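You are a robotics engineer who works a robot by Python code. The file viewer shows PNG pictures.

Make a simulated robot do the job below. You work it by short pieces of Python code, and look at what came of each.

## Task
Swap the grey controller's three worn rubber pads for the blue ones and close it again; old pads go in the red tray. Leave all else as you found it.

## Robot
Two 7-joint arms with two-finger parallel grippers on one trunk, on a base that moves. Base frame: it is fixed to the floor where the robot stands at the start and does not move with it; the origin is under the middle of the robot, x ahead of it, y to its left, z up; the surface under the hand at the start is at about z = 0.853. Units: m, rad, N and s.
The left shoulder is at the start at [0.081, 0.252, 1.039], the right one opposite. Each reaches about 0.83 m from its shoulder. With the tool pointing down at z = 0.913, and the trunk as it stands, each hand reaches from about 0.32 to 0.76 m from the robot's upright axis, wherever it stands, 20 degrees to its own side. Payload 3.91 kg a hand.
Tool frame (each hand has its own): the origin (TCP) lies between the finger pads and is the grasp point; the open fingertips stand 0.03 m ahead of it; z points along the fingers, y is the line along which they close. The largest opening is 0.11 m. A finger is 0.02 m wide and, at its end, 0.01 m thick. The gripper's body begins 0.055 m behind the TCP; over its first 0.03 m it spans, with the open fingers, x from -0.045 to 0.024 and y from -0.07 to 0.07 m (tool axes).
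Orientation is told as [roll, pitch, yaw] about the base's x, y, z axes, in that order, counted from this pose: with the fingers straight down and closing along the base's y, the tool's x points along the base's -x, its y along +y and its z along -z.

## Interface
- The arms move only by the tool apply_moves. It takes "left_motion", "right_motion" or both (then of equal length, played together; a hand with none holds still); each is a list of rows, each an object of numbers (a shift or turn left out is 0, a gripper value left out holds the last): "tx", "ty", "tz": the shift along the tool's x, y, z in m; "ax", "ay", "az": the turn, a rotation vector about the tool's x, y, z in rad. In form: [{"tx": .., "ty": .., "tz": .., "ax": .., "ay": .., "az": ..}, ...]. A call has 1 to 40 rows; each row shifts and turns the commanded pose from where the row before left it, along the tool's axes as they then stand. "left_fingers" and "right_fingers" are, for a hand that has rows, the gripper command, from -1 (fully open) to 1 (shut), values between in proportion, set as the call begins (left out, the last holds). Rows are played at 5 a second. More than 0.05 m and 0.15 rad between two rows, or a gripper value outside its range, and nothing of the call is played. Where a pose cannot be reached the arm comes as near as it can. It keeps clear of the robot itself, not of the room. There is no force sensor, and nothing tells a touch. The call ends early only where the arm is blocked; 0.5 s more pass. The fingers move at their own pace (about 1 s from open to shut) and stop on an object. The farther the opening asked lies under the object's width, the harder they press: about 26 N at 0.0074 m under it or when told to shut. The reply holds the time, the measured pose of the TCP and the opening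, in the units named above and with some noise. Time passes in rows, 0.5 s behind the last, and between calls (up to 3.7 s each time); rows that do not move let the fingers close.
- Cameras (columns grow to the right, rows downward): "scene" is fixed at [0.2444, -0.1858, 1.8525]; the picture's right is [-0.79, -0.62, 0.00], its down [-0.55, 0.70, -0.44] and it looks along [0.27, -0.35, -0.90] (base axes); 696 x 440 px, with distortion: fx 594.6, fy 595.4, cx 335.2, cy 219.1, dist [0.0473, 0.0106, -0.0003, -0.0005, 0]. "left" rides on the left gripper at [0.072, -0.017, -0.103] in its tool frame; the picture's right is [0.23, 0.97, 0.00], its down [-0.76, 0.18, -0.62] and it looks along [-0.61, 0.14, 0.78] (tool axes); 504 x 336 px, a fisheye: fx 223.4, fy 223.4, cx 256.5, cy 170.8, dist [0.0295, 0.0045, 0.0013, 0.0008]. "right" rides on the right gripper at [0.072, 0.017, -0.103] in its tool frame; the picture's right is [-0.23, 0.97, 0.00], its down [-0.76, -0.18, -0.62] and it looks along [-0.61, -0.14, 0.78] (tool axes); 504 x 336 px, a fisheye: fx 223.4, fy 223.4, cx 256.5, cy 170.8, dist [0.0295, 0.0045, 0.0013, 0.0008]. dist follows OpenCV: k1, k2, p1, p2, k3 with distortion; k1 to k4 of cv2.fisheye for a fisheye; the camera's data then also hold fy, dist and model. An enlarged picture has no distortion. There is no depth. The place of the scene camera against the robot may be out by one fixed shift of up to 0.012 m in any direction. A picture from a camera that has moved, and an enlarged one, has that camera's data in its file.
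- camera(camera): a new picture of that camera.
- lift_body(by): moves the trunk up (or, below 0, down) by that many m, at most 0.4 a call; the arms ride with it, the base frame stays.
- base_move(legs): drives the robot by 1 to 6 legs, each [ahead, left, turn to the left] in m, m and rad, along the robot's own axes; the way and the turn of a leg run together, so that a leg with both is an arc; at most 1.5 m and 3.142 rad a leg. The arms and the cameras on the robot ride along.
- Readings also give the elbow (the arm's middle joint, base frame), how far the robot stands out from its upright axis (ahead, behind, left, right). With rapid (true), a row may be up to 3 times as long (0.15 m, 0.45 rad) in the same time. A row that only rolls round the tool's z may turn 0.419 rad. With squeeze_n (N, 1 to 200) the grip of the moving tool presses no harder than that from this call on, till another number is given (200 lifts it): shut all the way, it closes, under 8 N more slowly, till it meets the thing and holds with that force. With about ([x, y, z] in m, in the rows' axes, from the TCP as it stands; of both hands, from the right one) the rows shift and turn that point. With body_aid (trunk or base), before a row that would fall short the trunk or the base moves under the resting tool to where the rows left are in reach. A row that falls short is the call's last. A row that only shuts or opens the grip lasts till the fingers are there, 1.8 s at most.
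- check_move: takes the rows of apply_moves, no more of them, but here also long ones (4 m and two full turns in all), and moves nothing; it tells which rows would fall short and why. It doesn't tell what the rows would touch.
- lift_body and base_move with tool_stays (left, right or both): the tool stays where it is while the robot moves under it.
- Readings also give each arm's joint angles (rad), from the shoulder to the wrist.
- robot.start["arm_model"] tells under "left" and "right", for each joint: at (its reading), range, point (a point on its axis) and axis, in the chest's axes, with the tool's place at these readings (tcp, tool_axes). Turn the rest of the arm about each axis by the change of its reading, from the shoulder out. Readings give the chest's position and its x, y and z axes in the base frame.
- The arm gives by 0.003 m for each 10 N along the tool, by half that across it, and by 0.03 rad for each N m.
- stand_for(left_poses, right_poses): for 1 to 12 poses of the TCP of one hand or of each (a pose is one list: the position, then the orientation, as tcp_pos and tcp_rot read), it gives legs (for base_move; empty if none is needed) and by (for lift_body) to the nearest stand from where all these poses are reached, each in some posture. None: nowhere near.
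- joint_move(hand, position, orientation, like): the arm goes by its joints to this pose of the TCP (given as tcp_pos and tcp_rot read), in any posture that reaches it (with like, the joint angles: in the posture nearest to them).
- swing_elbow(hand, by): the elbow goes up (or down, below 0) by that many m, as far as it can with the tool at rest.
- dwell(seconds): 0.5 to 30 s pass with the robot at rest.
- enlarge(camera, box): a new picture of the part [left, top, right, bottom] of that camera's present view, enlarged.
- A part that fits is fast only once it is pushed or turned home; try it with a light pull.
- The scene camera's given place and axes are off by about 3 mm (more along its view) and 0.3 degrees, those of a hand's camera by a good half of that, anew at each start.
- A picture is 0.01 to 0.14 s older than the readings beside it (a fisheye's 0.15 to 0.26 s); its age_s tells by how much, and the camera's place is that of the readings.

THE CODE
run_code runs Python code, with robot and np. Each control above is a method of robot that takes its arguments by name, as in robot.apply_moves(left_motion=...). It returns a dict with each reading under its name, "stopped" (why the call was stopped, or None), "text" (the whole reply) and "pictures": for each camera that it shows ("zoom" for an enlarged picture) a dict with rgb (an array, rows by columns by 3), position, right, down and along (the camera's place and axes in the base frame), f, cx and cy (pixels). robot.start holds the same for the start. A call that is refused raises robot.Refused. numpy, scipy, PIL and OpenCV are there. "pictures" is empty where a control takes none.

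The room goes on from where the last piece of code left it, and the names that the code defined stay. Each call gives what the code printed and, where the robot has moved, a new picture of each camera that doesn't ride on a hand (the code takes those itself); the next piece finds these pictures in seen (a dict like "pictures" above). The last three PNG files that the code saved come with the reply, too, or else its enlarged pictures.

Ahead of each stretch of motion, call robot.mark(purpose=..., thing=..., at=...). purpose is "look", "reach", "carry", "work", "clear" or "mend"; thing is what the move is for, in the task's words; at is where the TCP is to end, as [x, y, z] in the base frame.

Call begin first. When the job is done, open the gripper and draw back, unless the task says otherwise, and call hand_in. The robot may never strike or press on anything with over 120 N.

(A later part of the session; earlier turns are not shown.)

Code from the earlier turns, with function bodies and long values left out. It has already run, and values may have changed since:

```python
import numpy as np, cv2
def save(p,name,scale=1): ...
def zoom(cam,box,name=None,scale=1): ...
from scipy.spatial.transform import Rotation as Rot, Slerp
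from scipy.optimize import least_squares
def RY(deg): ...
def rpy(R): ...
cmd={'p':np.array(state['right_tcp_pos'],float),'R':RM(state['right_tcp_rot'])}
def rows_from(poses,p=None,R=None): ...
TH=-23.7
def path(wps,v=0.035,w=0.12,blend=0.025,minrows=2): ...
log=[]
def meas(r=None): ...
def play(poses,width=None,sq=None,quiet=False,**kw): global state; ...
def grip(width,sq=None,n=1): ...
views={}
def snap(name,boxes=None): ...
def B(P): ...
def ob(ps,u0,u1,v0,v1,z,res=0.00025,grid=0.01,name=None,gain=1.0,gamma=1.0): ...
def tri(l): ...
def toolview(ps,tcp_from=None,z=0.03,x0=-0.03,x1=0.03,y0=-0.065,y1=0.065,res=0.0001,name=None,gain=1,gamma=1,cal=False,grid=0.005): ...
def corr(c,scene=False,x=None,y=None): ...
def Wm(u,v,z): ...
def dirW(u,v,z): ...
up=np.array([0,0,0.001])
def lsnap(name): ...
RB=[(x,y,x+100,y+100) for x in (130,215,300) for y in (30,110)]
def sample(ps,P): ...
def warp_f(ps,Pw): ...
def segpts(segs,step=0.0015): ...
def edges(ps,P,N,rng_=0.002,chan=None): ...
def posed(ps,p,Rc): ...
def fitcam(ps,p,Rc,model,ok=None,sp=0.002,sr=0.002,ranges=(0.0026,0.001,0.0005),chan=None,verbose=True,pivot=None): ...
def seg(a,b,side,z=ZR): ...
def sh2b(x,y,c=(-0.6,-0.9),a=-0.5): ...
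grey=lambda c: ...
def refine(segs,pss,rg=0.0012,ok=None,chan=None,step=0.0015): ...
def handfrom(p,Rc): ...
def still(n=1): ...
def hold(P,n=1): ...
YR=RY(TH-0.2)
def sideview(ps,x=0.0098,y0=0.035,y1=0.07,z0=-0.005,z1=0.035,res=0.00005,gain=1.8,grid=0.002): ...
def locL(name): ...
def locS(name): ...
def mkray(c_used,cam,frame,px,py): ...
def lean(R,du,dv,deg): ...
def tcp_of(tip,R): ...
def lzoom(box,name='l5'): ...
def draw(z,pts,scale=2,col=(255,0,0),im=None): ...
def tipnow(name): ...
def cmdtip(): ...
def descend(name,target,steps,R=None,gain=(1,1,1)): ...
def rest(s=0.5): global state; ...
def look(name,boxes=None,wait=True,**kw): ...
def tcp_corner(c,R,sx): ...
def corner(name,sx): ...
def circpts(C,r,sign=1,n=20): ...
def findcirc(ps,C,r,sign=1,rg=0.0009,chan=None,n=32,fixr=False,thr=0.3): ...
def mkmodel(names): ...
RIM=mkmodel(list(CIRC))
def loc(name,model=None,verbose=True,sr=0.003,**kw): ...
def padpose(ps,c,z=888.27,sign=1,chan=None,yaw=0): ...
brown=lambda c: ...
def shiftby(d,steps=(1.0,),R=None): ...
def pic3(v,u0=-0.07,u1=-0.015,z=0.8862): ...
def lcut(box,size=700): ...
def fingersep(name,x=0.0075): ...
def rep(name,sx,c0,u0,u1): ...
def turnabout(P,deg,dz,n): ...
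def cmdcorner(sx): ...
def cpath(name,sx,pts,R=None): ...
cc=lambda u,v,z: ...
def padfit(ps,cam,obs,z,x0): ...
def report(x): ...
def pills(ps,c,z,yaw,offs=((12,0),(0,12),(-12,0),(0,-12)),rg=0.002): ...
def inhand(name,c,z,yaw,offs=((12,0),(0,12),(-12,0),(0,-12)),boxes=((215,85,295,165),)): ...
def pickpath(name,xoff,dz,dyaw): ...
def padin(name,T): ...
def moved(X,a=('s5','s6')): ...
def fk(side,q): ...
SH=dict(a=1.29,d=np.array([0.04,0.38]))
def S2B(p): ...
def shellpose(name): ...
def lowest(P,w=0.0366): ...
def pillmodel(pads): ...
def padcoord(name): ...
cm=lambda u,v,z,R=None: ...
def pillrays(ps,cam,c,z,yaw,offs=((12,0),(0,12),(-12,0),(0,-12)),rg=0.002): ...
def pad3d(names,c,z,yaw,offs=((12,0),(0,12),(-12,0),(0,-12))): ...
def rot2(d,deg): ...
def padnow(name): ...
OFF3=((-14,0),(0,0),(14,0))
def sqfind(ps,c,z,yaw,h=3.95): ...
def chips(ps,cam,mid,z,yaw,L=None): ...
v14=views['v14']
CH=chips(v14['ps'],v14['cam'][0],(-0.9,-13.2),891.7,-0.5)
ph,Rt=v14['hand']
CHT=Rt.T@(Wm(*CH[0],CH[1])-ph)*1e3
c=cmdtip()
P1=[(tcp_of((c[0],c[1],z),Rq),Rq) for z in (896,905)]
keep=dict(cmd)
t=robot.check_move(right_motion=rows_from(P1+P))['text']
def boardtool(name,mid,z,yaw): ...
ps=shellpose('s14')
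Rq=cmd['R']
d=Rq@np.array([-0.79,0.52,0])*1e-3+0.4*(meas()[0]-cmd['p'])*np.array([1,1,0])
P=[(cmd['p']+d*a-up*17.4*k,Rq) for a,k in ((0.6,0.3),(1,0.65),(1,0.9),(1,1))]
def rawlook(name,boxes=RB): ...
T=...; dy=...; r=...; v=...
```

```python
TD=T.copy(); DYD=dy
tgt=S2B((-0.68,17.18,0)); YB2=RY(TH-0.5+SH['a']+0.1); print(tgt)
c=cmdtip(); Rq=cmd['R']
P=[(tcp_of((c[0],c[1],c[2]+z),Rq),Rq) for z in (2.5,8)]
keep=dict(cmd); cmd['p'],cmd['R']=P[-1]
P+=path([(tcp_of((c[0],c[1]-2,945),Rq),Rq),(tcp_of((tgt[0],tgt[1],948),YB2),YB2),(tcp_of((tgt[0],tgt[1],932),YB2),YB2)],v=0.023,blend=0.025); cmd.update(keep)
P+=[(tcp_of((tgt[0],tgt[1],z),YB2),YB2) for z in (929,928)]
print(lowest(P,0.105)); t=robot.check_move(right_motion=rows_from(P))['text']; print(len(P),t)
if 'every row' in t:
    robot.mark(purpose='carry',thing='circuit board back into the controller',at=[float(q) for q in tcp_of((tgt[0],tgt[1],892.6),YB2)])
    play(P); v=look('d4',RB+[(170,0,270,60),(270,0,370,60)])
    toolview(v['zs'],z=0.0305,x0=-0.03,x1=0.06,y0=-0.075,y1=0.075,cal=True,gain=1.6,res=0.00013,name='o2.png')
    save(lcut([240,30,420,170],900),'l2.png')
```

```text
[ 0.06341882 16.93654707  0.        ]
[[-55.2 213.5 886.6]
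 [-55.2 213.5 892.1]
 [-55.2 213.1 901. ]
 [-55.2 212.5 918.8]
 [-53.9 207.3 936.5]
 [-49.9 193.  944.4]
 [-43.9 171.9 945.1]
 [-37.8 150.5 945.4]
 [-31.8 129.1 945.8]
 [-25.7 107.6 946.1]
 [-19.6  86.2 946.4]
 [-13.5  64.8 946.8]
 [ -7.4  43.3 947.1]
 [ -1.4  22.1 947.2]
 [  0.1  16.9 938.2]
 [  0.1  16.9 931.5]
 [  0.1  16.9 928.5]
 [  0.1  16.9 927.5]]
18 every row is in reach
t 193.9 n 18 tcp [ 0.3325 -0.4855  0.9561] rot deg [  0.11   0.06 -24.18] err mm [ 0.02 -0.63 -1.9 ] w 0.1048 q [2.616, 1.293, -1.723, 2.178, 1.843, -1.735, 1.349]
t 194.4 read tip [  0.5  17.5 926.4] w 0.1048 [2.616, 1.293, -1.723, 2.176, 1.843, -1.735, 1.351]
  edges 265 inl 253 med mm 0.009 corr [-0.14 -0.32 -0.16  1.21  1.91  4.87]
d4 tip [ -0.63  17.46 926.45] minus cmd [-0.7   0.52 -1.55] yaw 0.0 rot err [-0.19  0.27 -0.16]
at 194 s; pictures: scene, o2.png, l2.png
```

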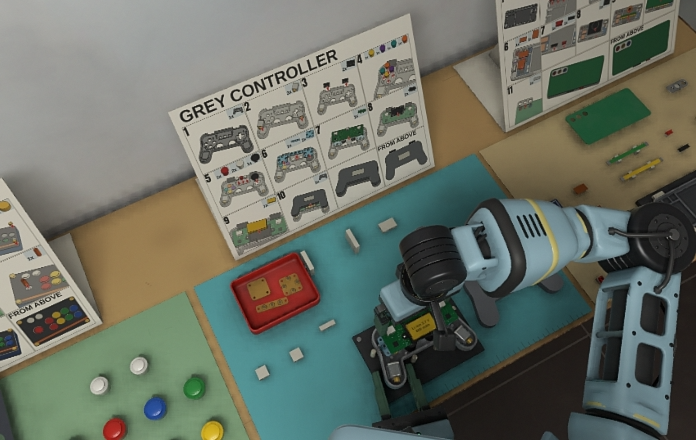

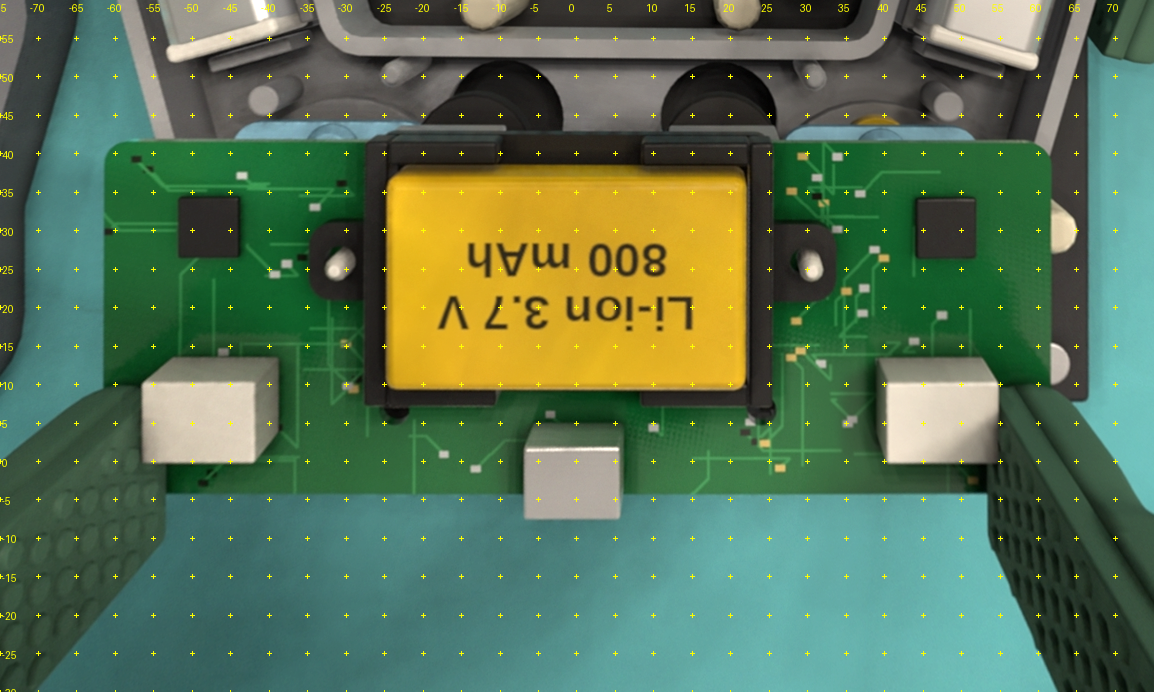

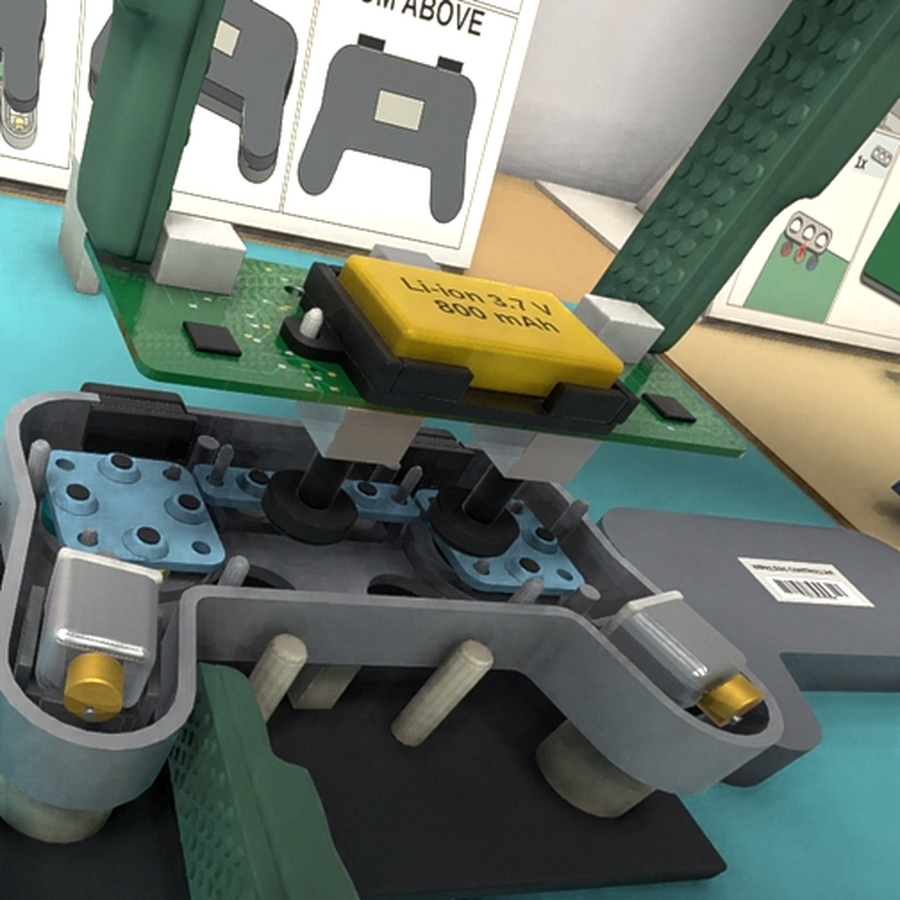

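```python
YB3=Rot.from_euler('z',-0.4,degrees=True).as_matrix()@YB2; c=cmdtip()
P=[(tcp_of((c[0]+0.1,c[1]-0.05,z),YB3),YB3) for z in (924,918,912,907,903,900.5,899.3)]
robot.mark(purpose='carry',thing='circuit board onto its pins',at=[float(q) for q in tcp_of((c[0],c[1],892.6),YB3)])
play(P); RB7=RB+[(170,0,270,60),(270,0,370,60)]; v=look('d5',RB7)
tp=tipnow('d5'); r,T,dy=boardtool('d5',(tp[0]-0.2,tp[1]-30.46),tp[2]-0.8,-0.5)
toolview(v['zs'],z=0.0305,x0=-0.03,x1=0.06,y0=-0.075,y1=0.075,cal=True,gain=1.6,res=0.00013,name='o2.png')
save(lcut([240,30,420,170],900),'l2.png')
```

```text
t 196.1 n 7 tcp [ 0.3327 -0.484   0.9292] rot deg [  0.23   0.06 -24.18] err mm [ 0.3   0.94 -0.1 ] w 0.1048 q [2.557, 1.311, -1.744, 2.208, 1.782, -1.679, 1.353]
t 196.6 read tip [ -0.9  16.7 899. ] w 0.1048 [2.557, 1.311, -1.744, 2.208, 1.782, -1.679, 1.353]
  edges 326 inl 317 med mm 0.009 corr [-0.05  0.66 -0.06  2.43  1.49  7.77]
d5 tip [ -0.84  16.75 898.26] minus cmd [-1.   -0.13 -1.04] yaw 0.02 rot err [-0.24  0.27 -0.58]
chips mid [ -0.91 -13.72] z 897.64 yaw -0.12 L 95.79 sizes [8.04 8.18 8.22 8.14]
in tool [30.47  0.08 30.76] minus first grip [0.38 0.03 0.81] rel yaw -0.14 tip [ -0.84  16.75 898.26] cmd [  0.16  16.89 899.3 ]
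at 197 s; pictures: scene, o2.png, l2.png
```

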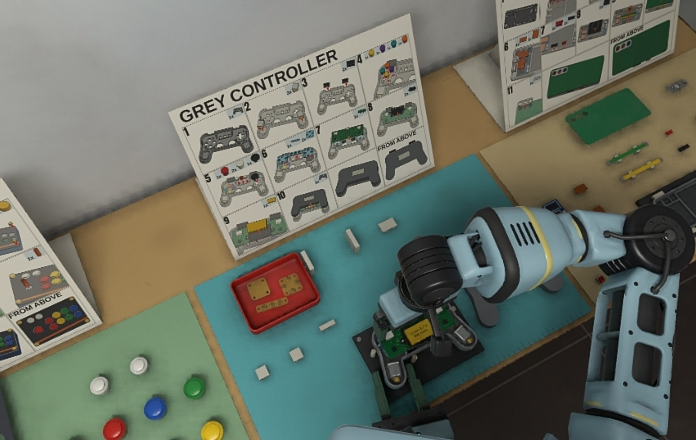

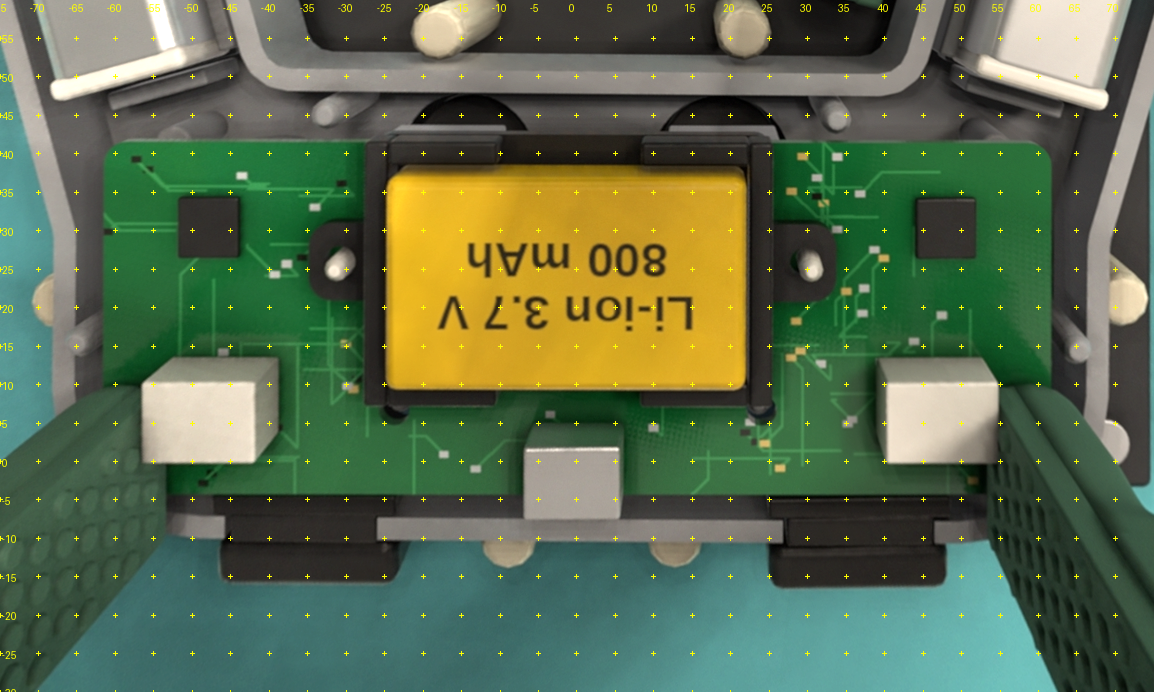

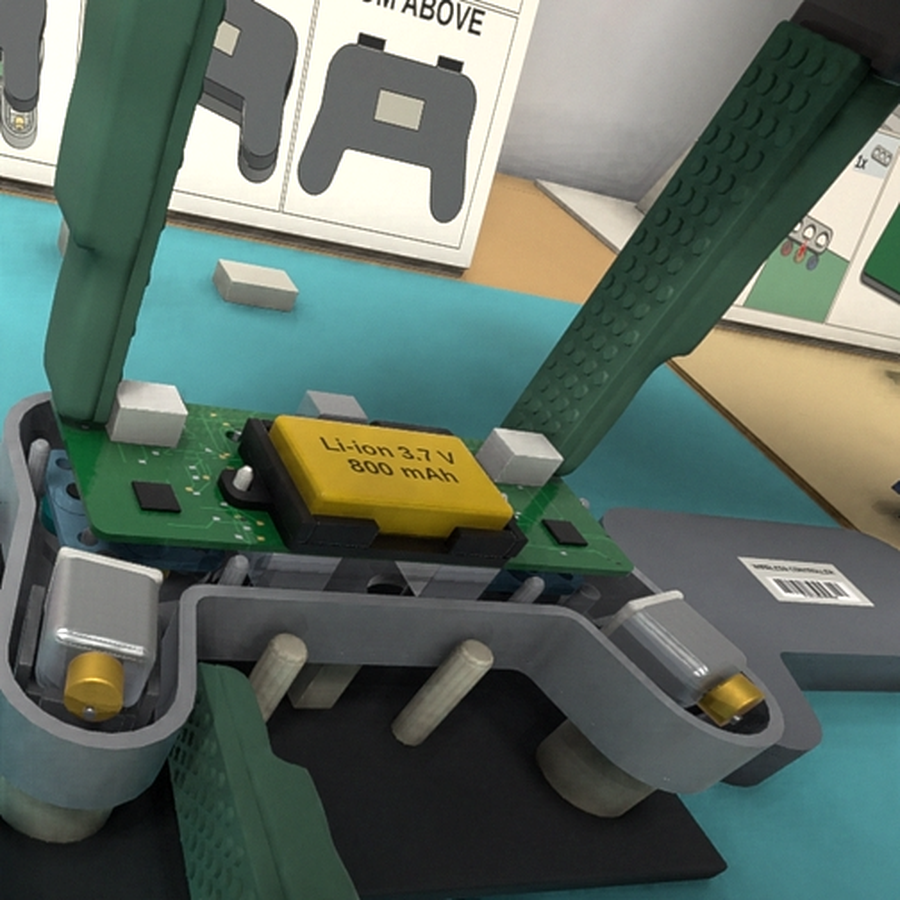

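```python
YB4=Rot.from_euler('z',-0.4,degrees=True).as_matrix()@YB3; c=cmdtip()
P=[(tcp_of((c[0]+0.1,c[1]+0.45,z),YB4),YB4) for z in (898.6,897,895.4,893.9,892.7)]
play(P); v=look('d6',RB7)
tp=tipnow('d6'); r,T,dy=boardtool('d6',(tp[0]-0.2,tp[1]-30.46),tp[2]-0.8,-0.5)
toolview(v['zs'],z=0.0305,x0=-0.03,x1=0.06,y0=-0.075,y1=0.075,cal=True,gain=1.6,res=0.00013,name='o2.png')
save(lcut([240,30,420,170],900),'l2.png')
```

```text
t 197.8 n 5 tcp [ 0.3329 -0.4841  0.9235] rot deg [  0.11  -0.06 -24.64] err mm [0.13 1.11 0.8 ] w 0.1048 q [2.541, 1.312, -1.747, 2.211, 1.766, -1.667, 1.361]
t 198.3 read tip [ -1.   17.  893.5] w 0.1048 [2.541, 1.312, -1.747, 2.211, 1.768, -1.667, 1.361]
  edges 321 inl 317 med mm 0.008 corr [ 0.26  0.63 -0.22  2.33  2.62  5.52]
d6 tip [ -0.9   17.03 892.28] minus cmd [-1.17 -0.31 -0.42] yaw -0.56 rot err [-0.24  0.23 -0.4 ]
chips mid [ -1.27 -13.45] z 891.68 yaw -0.69 L 95.8 sizes [8.02 8.19 8.22 8.12]
in tool [30.47  0.07 30.72] minus first grip [0.39 0.02 0.77] rel yaw -0.14 tip [ -0.9   17.03 892.28] cmd [  0.26  17.34 892.7 ]
at 198 s; pictures: scene, o2.png, l2.png
```

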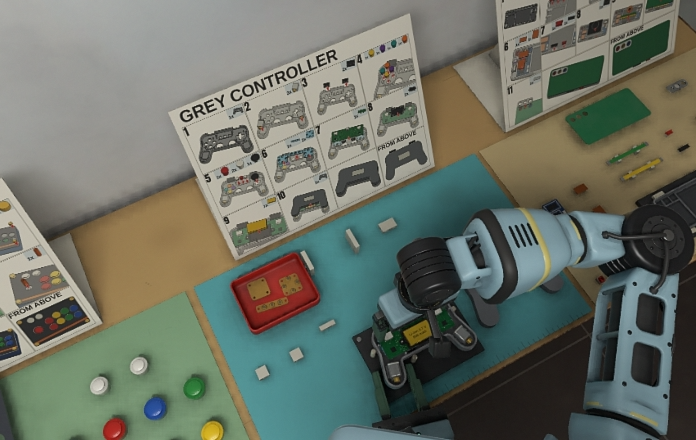

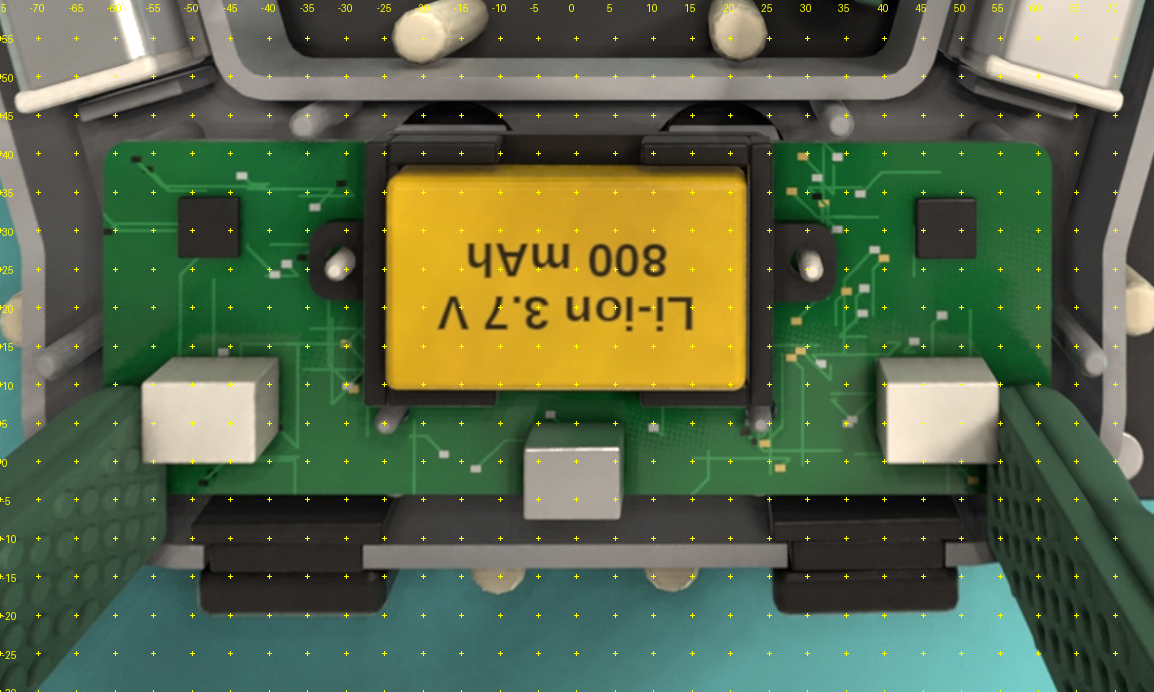

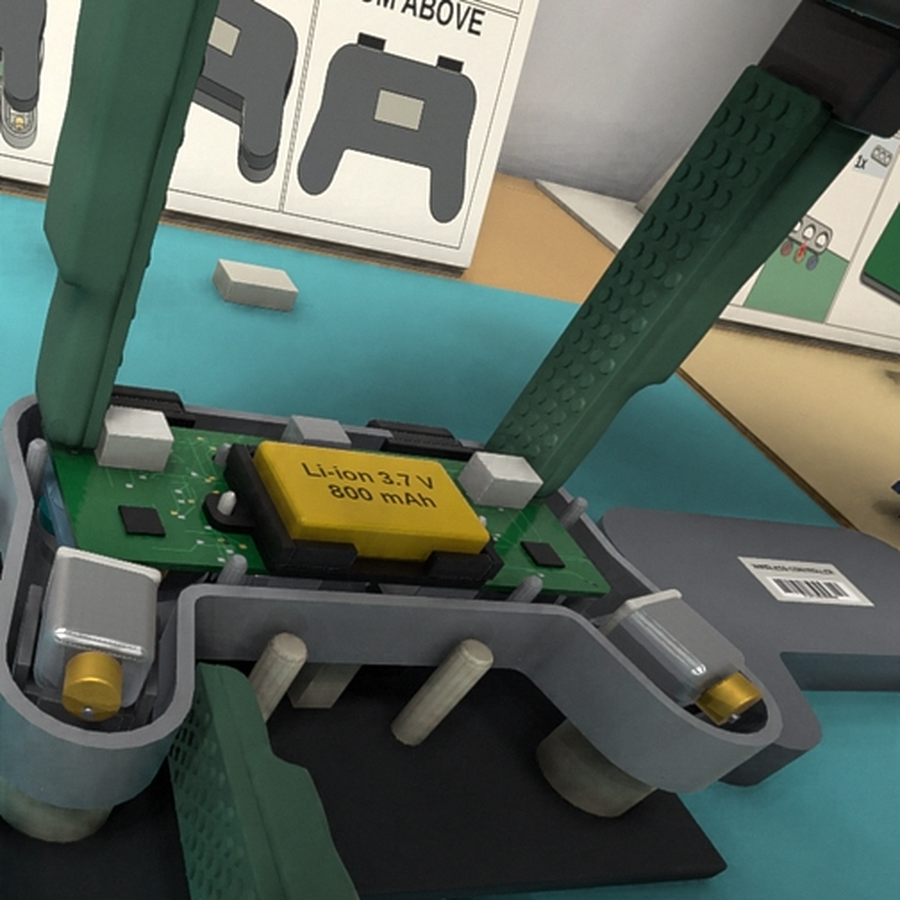

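```python
robot.mark(purpose='clear',thing='circuit board in the controller',at=[float(q) for q in cmd['p']])
grip(0.11,n=1)
print([ (t,np.round(B(p)*1e3,1),np.round(B(pm)*1e3,1),round(np.degrees(rpy(R_)[2])-TH,1),w) for t,p,R_,pm,Rm_,w in log if t<35])
for n in ['v%d'%i for i in range(0,12)]:
    vv=views[n]; print(n,list(vv.keys()),np.round(B(vv['tcp'][0])*1e3,1),vv.get('w'))
print(np.unique(RIM[2]),[int((RIM[2]==k).sum()) for k in np.unique(RIM[2])])
toolview(views['v11']['zs'],z=0.0185,x0=-0.04,x1=0.10,y0=-0.05,y1=0.085,cal=True,gain=1.6,res=0.00016,name='o2.png')
zoom('scene',[455,235,575,335],'s.png',1.3)
```

```text
t 198.9 n 1 tcp [ 0.3329 -0.484   0.923 ] rot deg [  0.06   0.   -24.58] err mm [0.13 1.21 0.3 ] w 0.1099 q [2.541, 1.311, -1.749, 2.211, 1.765, -1.667, 1.361]
[(2.8, array([  2.7,   1.2, 985. ]), array([  2.6,   2.9, 983.7]), np.float64(90.0), 0.0853), (4.3, array([ -0.5,  -1. , 928. ]), array([ -1.2,  -2.3, 927.9]), np.float64(90.0), 0.078), (5.3, array([ -0.5,  -0. , 928. ]), array([ -1.6,  -0.4, 927.8]), np.float64(89.7), 0.0634), (6.6, array([ -0.5,  -0. , 940. ]), array([  0.3,   1.4, 940. ]), np.float64(89.7), 0.0634), (7.2, array([ -0.8,  -0.3, 936.6]), array([ -0.5,   1.2, 936.5]), np.float64(89.8), 0.0634), (7.8, array([ -2.1,  -1.3, 935.6]), array([ -1.4,  -1. , 934.3]), np.float64(89.8), 0.0634), (8.7, array([ -2.2,  -1.3, 927.8]), array([ -2.5,  -0.2, 927.6]), np.float64(89.8), 0.0634), (10.6, array([ -1. ,  -0.5, 965. ]), array([ -1. ,   0.5, 965.7]), np.float64(89.8), 0.0805), (26.0, array([ -0.3,  -1.1, 936. ]), array([ -0.1,  -2.8, 930.1]), np.float64(89.8), 0.0631), (31.3, array([195.,  15., 886.]), array([194.2,  14.6, 888.7]), np.float64(89.8), 0.0631)]
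v0 ['full', 'zs', 'tcp', 'w'] [ -99.4   23.3 1054.9] 0.11
v1 ['full', 'zs', 'tcp', 'w', 'cmd'] [  2.6   2.9 983.7] 0.0853
v2 ['full', 'zs', 'tcp', 'w', 'cmd'] [ -1.2  -2.3 927.9] 0.078
v3 ['full', 'zs', 'tcp', 'w', 'cmd'] [ -1.6  -0.4 927.8] 0.0634
v4 ['full', 'zs', 'tcp', 'w', 'cmd'] [  0.3   1.4 940. ] 0.0634
v5 ['full', 'zs', 'tcp', 'w', 'cmd'] [ -0.5   1.2 936.5] 0.0634
v6 ['full', 'zs', 'tcp', 'w', 'cmd'] [ -1.4  -1.  934.3] 0.0634
v7 ['full', 'zs', 'tcp', 'w', 'cmd'] [ -2.5  -0.2 927.6] 0.0634
v8 ['full', 'zs', 'tcp', 'w', 'cmd'] [  2.   -2.8 964. ] 0.0805
v9 ['full', 'zs', 'tcp', 'w', 'cmd'] [ -1.6   0.7 925.2] 0.0805
v10 ['full', 'zs', 'tcp', 'w', 'cmd'] [  0.7  -1.2 925.6] 0.0631
v11 ['full', 'zs', 'tcp', 'w', 'cmd'] [194.2  14.6 888.7] 0.0631
[ 0  1  2  3  4  5  6  7  8  9 10 11 12 13 14 15] [210, 34, 50, 50, 12, 12, 20, 20, 10, 10, 12, 12, 20, 20, 10, 10]
at 199 s; pictures: scene, o2.png, s.png
```

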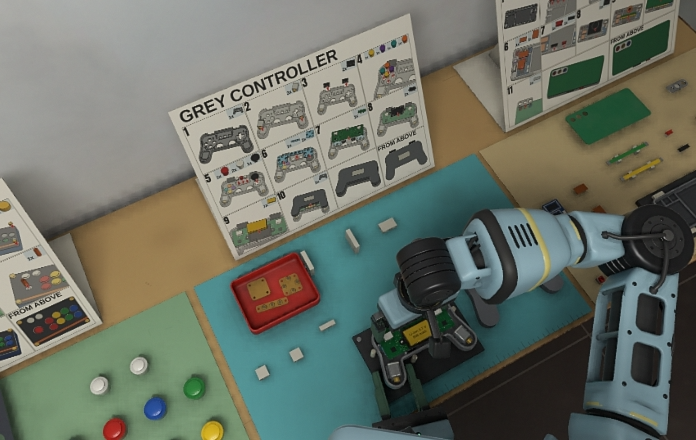

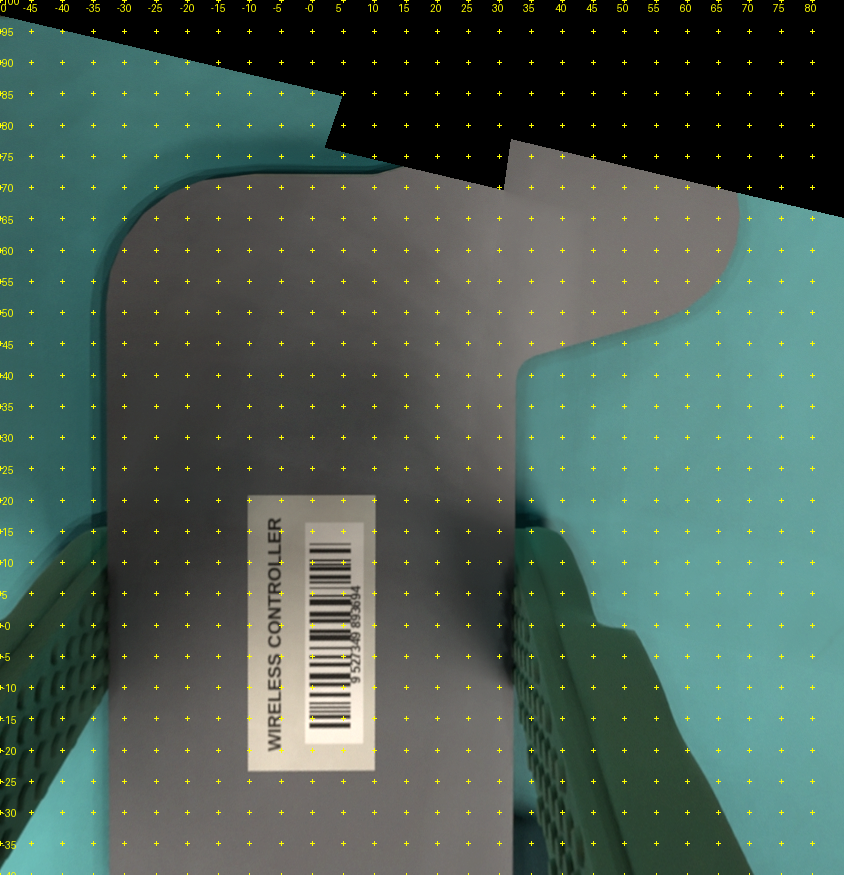

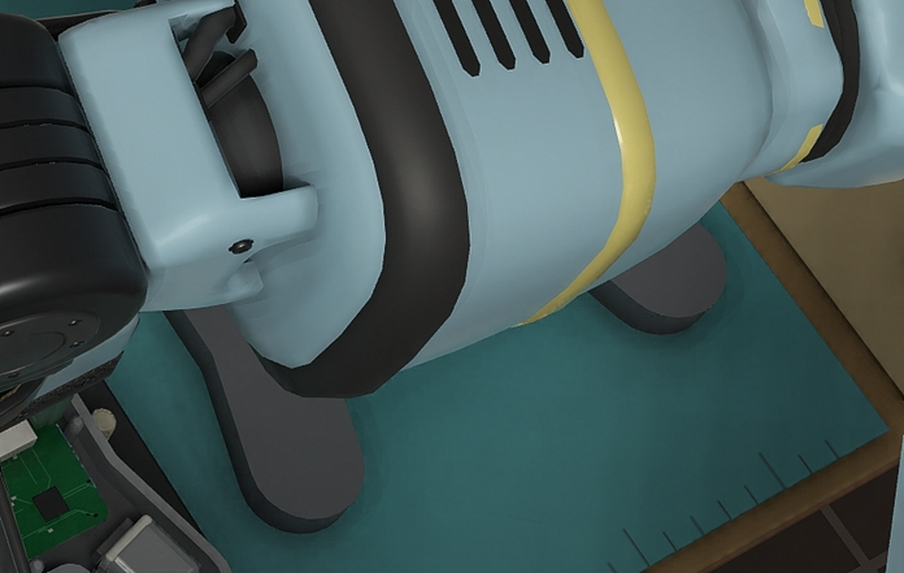

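```python
RG=RY(TH+89.8); c=cmdtip(); Rq=cmd['R']
P1=[(tcp_of((c[0],c[1],z),Rq),Rq) for z in (897,907)]
keep=dict(cmd); cmd['p'],cmd['R']=P1[-1]
P=path([(tcp_of((c[0]+4,c[1],930),Rq),Rq),(tcp_of((189,14.8,922),RG),RG),(tcp_of((193,14.8,890),RG),RG)],v=0.036,w=0.14,blend=0.018); cmd.update(keep)
P+=[(tcp_of((193,14.8,885),RG),RG)]
print(lowest(P,0.11)); t=robot.check_move(right_motion=rows_from(P1+P))['text']; print(len(P),t)
if 'every row' in t:
    robot.mark(purpose='reach',thing='back shell',at=[float(q) for q in tcp_of((193,14.8,859),RG)])
    play(P1); play(P,width=0.078); rest()
    RB8=[(170,10,280,120),(270,10,380,120),(170,100,280,210),(270,100,380,210)]
    v=rawlook('e1',RB8)
    ob(v['ps'],0.10,0.29,-0.06,0.06,0.870,res=0.00018,name='o.png',gain=1.5,grid=0.005)
    ps=shellpose('s15'); ob(ps,-0.095,0.095,-0.08,0.045,0.8912,res=0.00016,name='o2.png',gain=1.5,grid=0.005)
    save(lcut([240,50,420,170],900),'l2.png')
```

```text
[[  2.7  17.3 920.2]
 [ 12.8  17.2 929.1]
 [ 28.8  17.  928.4]
 [ 44.8  16.8 927.7]
 [ 60.7  16.6 927.1]
 [ 76.7  16.3 926.4]
 [ 92.7  16.1 925.7]
 [108.6  15.9 925. ]
 [124.6  15.7 924.3]
 [140.6  15.5 923.6]
 [156.5  15.2 922.9]
 [172.5  15.  922.2]
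 [187.3  14.8 918.2]
 [191.7  14.8 900. ]
 [193.   14.8 889.5]
 [193.   14.8 884.5]]
16 every row is in reach
t 199.7 n 2 tcp [ 0.3333 -0.4853  0.9364] rot deg [  0.17  -0.06 -24.58] err mm [ 0.53 -0.09 -0.6 ] w 0.1099 q [2.559, 1.306, -1.724, 2.201, 1.794, -1.696, 1.361]
t 203.3 n 16 tcp [ 0.2531 -0.6618  0.9141] rot deg [-0.06 -0.11 66.  ] err mm [ 0.12 -1.13 -0.9 ] w 0.0779 q [2.45, 1.836, -1.59, 2.138, 1.651, -1.833, -0.806]
t 203.8 read tip [193.8  15.4 884.3] w 0.0779 [2.452, 1.838, -1.59, 2.138, 1.651, -1.833, -0.806]
  edges 337 inl 335 med mm 0.017 corr [0.12 0.46 0.51 0.   4.19 2.95]
shell turn 0.33 shift [ 0.43 -0.18] dz [ 0.02 -0.03  0.08  0.04]
at 204 s; pictures: scene, o.png, o2.png, l2.png
```

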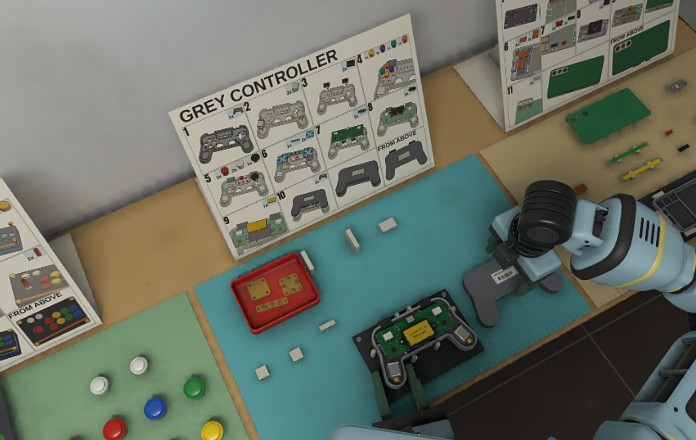

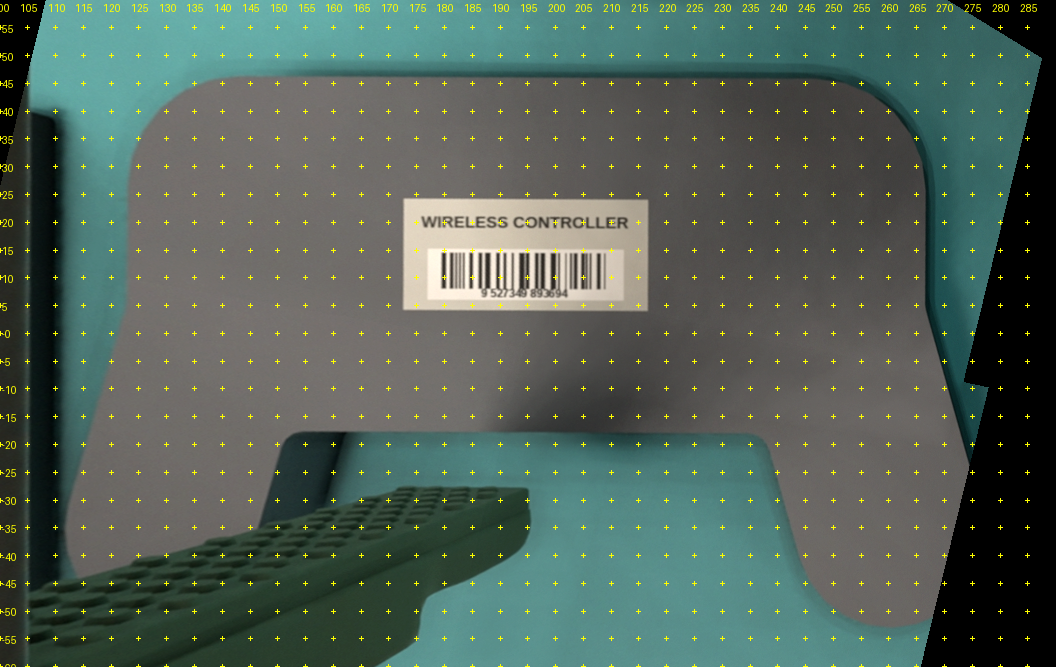

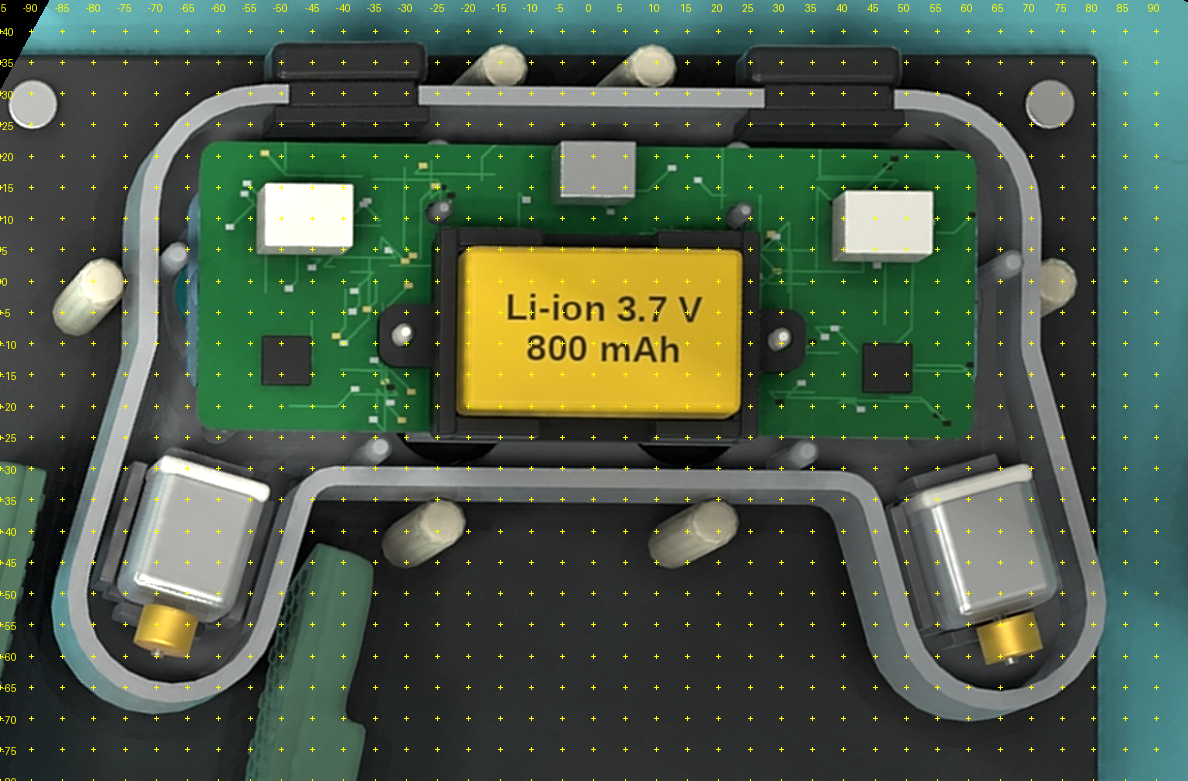

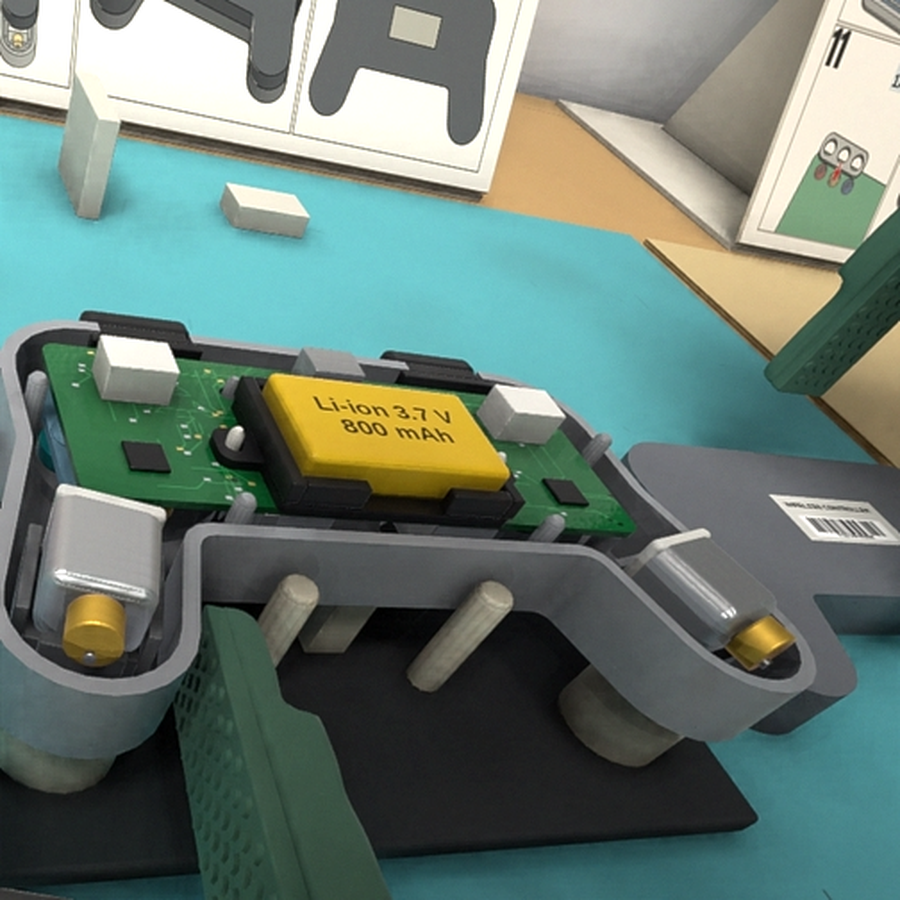

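```python
def rectfind(ps,c,z,yaw,hu,hv,chan=None,su=None,sv=None,rgs=(0.0022,0.0008,0.0005)):
    """bright rectangle on dark: centre, yaw, size"""
    c=np.array(c,float)
    for rg in rgs:
        ex=rot2((1,0),yaw); ey=rot2((0,1),yaw); A=[];bb=[]
        for n_,t_,h,ss,k in ((ex,ey,hu,sv,0),(-ex,ey,hu,sv,0),(ey,ex,hv,su,1),(-ey,ex,hv,su,1)):
            ss=np.linspace(-0.8,0.8,15)*(hv if k==0 else hu) if ss is None else np.array(ss)
            q=np.array([c+n_*h+t_*s for s in ss]); pts=np.array([Wm(*p,z) for p in q]); Nn=np.tile(dirW(n_[0],n_[1],0.),(len(q),1))
            off,st,_=edges(ps,pts,Nn,rg,chan)
            for p,o,s_ in zip(q,off,st):
                if s_>0.2: r_=p-c; A.append([n_[0],n_[1],-r_[1]*n_[0]+r_[0]*n_[1],k==0,k==1]); bb.append(o*1e3)
        A=np.array(A,float); bb=np.array(bb); x=least_squares(lambda x:(A@x-bb)/0.05,np.zeros(5),loss='soft_l1').x
        c=c+x[:2]; yaw+=np.degrees(x[2]); hu+=x[3]; hv+=x[4]
    return c,yaw,2*hu,2*hv
def label(name,c,z,yaw,LU=44.0):
    v=views[name]; C=B(v['cam'][0])*1e3; c=np.array(c,float)
    for it in range(2):
        c,yaw,lu,lv=rectfind(v['ps'],c,z,yaw,22,10); s=lu/LU; c=C[:2]+(c-C[:2])/s; z=C[2]+(z-C[2])/s
    ph,Rt=v['hand']; T=Rt.T@(Wm(*c,z)-ph)*1e3; dy=yaw+90-(np.degrees(rpy(Rt)[2])-TH)
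    print('label',np.round(c,2),'z',round(z,2),'yaw',round(yaw,2),'size',round(lu,2),round(lv,2),'| tool',np.round(T,2),'rel yaw',round(dy,2),'tip',np.round(tipnow(name),2),'cmd',np.round(cmdtip(),2)); return c,z,yaw,T,dy
L=label('e1',(194.65,14.2),870,-0.2)
rg_=lambda rgb:(rgb[...,0]-rgb[...,1])*2
print(rectfind(views['e1']['ps'],L[0],L[1],L[2],72,32,chan=rg_,su=np.linspace(-36,36,25),sv=np.linspace(-7,12,15)))
Q=B(RIM[0])*1e3; Nb=B(RIM[0]+RIM[1]*1e-3)*1e3-Q
a=np.radians(-0.58); Ql=np.array([rot2(q[:2]-(-0.87,-1.03),0.58) for q in Q]); Nl=np.array([rot2(n[:2],0.58) for n in Nb])
for nm,m,k in (('far',(Nl[:,1]>0.99)&(Ql[:,1]>30),1),('near',(Nl[:,1]<-0.99)&(abs(Ql[:,0])<38)&(Ql[:,1]<-30),1),('left',(Nl[:,0]<-0.99)&(Ql[:,1]>-8)&(Ql[:,0]<-70),0),('right',(Nl[:,0]>0.99)&(Ql[:,1]>-8)&(Ql[:,0]>70),0)):
    if m.sum()>1: print(nm,m.sum(),np.round(np.polyfit(Ql[m,1-k],Ql[m,k],1),4),round(Ql[m,k].mean(),2))
```

```text
label [194.58  14.22] z 870.07 yaw -0.27 size 44.0 20.03 | tool [ 1.63  0.58 45.59] rel yaw 0.07 tip [192.98  14.78 885.66] cmd [193.   14.8 885. ]
(array([194.6942191,  14.1991664]), np.float64(-0.2776983068198113), np.float64(143.68826837024787), np.float64(63.92657910743104))
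far 34 [ 0.0013 32.184 ] 32.18
near 50 [  0.0004 -31.9273] -31.93
left 12 [ -0.0004 -71.9493] -71.95
right 12 [-0.0023 72.2695] 72.27
at 204 s; pictures: none, as the robot has not moved
```

```python
Rq=cmd['R']; d=Rq@np.array([L[3][0],L[3][1],0])*1e-3
P=[(cmd['p']+d*a-up*27.6*k,Rq) for a,k in ((0.6,0.25),(1,0.62),(1,0.9),(1,1))]
robot.mark(purpose='reach',thing='back shell',at=[float(q) for q in P[-1][0]])
play(P); grip(0.0,sq=200,n=2); rest()
v=rawlook('e2',RB8); L=label('e2',L[0],L[1],L[2])
toolview(v['zs'],z=L[3][2]*1e-3,x0=-0.04,x1=0.10,y0=-0.05,y1=0.085,cal=True,gain=1.6,res=0.00016,name='o2.png')
```

```text
t 204.8 n 4 tcp [ 0.2506 -0.6604  0.888 ] rot deg [-0.17 -0.11 66.  ] err mm [-1.18  1.53  0.6 ] w 0.0779 q [2.403, 1.864, -1.637, 2.157, 1.606, -1.749, -0.82]
t 205.5 n 2 tcp [ 0.2506 -0.6605  0.8879] rot deg [-0.17 -0.11 66.  ] err mm [-1.18  1.43  0.5 ] w 0.0633 q [2.403, 1.864, -1.637, 2.157, 1.607, -1.749, -0.82]
t 206.0 read tip [193.7  12.6 857.9] w 0.0633 [2.403, 1.864, -1.637, 2.157, 1.607, -1.749, -0.82]
label [193.91  13.59] z 868.84 yaw -0.26 size 44.0 20.03 | tool [ 0.01 -0.01 18.42] rel yaw 0.06 tip [193.89  13.6  857.26] cmd [194.63  14.21 857.4 ]
at 206 s; pictures: scene, o2.png
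```

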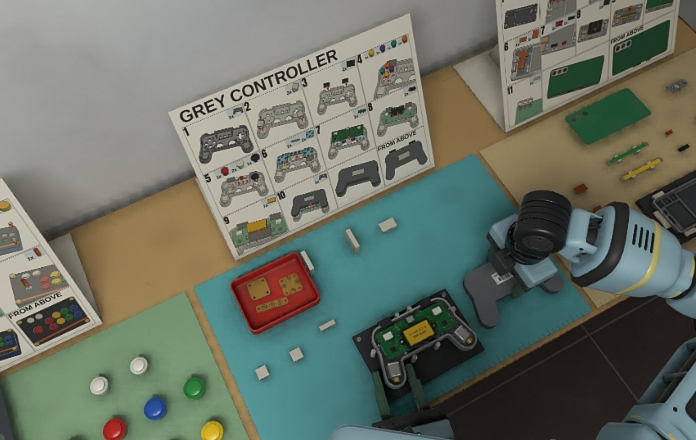

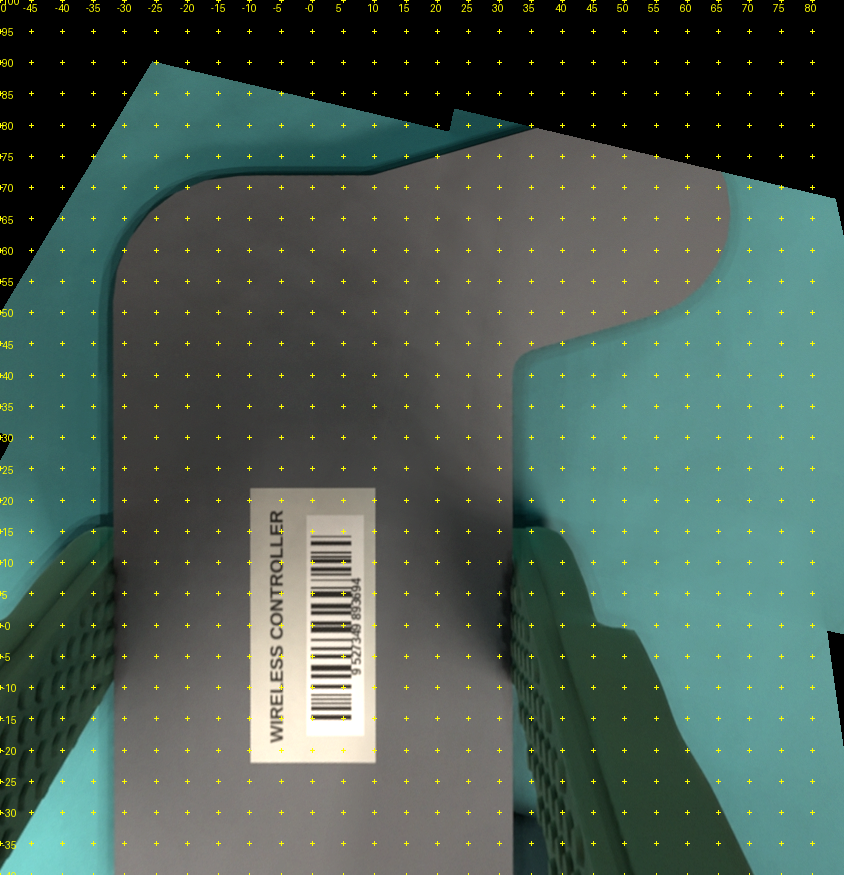

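```python
TE=L[3].copy(); DYE=L[4]
lsnap('l10'); psl=locL('l10'); print(B(views['l10']['cam'][0])*1e3)
tg=S2B((-0.71,-0.90,0)); RF=RY(TH+90-0.53+SH['a']-0.06-0.3); print(tg)
c=cmdtip(); Rq=cmd['R']
P=[(tcp_of((c[0],c[1],c[2]+z),Rq),Rq) for z in (3,11)]
keep=dict(cmd); cmd['p'],cmd['R']=P[-1]
P+=path([(tcp_of((c[0]-2,c[1],932),Rq),Rq),(tcp_of((tg[0],tg[1],936),RF),RF),(tcp_of((tg[0],tg[1],917),RF),RF)],v=0.026,blend=0.025); cmd.update(keep)
P+=[(tcp_of((tg[0],tg[1],z),RF),RF) for z in (912.5,910.5)]
print(lowest(P,0.064)); t=robot.check_move(right_motion=rows_from(P))['text']; print(len(P),t)
if 'every row' in t:
    robot.mark(purpose='carry',thing='back shell onto the controller',at=[float(q) for q in tcp_of((tg[0],tg[1],895.6),RF)])
    play(P); rest()
    save(lcut([225,30,425,190],900),'l2.png'); zoom('scene',[350,280,490,400],'s.png',1.4)
    r=robot.camera(camera='right')['pictures']['right']; save(r,'r.png',2)
```

```text
edges 264 inl 258 med mm 0.025 corr [1.28 1.24 0.82 0.55 2.71 1.82]
[-108.8195334  -136.42106395  979.953355  ]
[-0.27273597 -1.07999795  0.        ]
[[194.6  14.2 859.9]
 [194.6  14.2 867.9]
 [194.3  14.2 877.8]
 [193.7  14.2 897.6]
 [190.5  14.  919.9]
 [176.2  12.9 931. ]
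 [152.4  11.  932.3]
 [127.7   9.1 932.8]
 [103.    7.1 933.4]
 [ 78.3   5.1 933.9]
 [ 53.6   3.2 934.4]
 [ 28.9   1.2 934.9]
 [  4.9  -0.7 934.7]
 [ -0.3  -1.1 923.9]
 [ -0.3  -1.1 916.5]
 [ -0.3  -1.1 912. ]
 [ -0.3  -1.1 910. ]]
17 every row is in reach
t 209.7 n 17 tcp [ 0.3175 -0.4793  0.9405] rot deg [ 0.11 -0.06 65.37] err mm [ 1.38 -1.98  0.  ] w 0.0633 q [2.405, 1.321, -1.536, 2.257, 1.799, -1.747, -0.155]
t 210.2 read tip [  1.    0.9 910.3] w 0.0633 [2.405, 1.321, -1.536, 2.257, 1.799, -1.745, -0.155]
at 210 s; pictures: scene, l2.png, s.png, r.png
```

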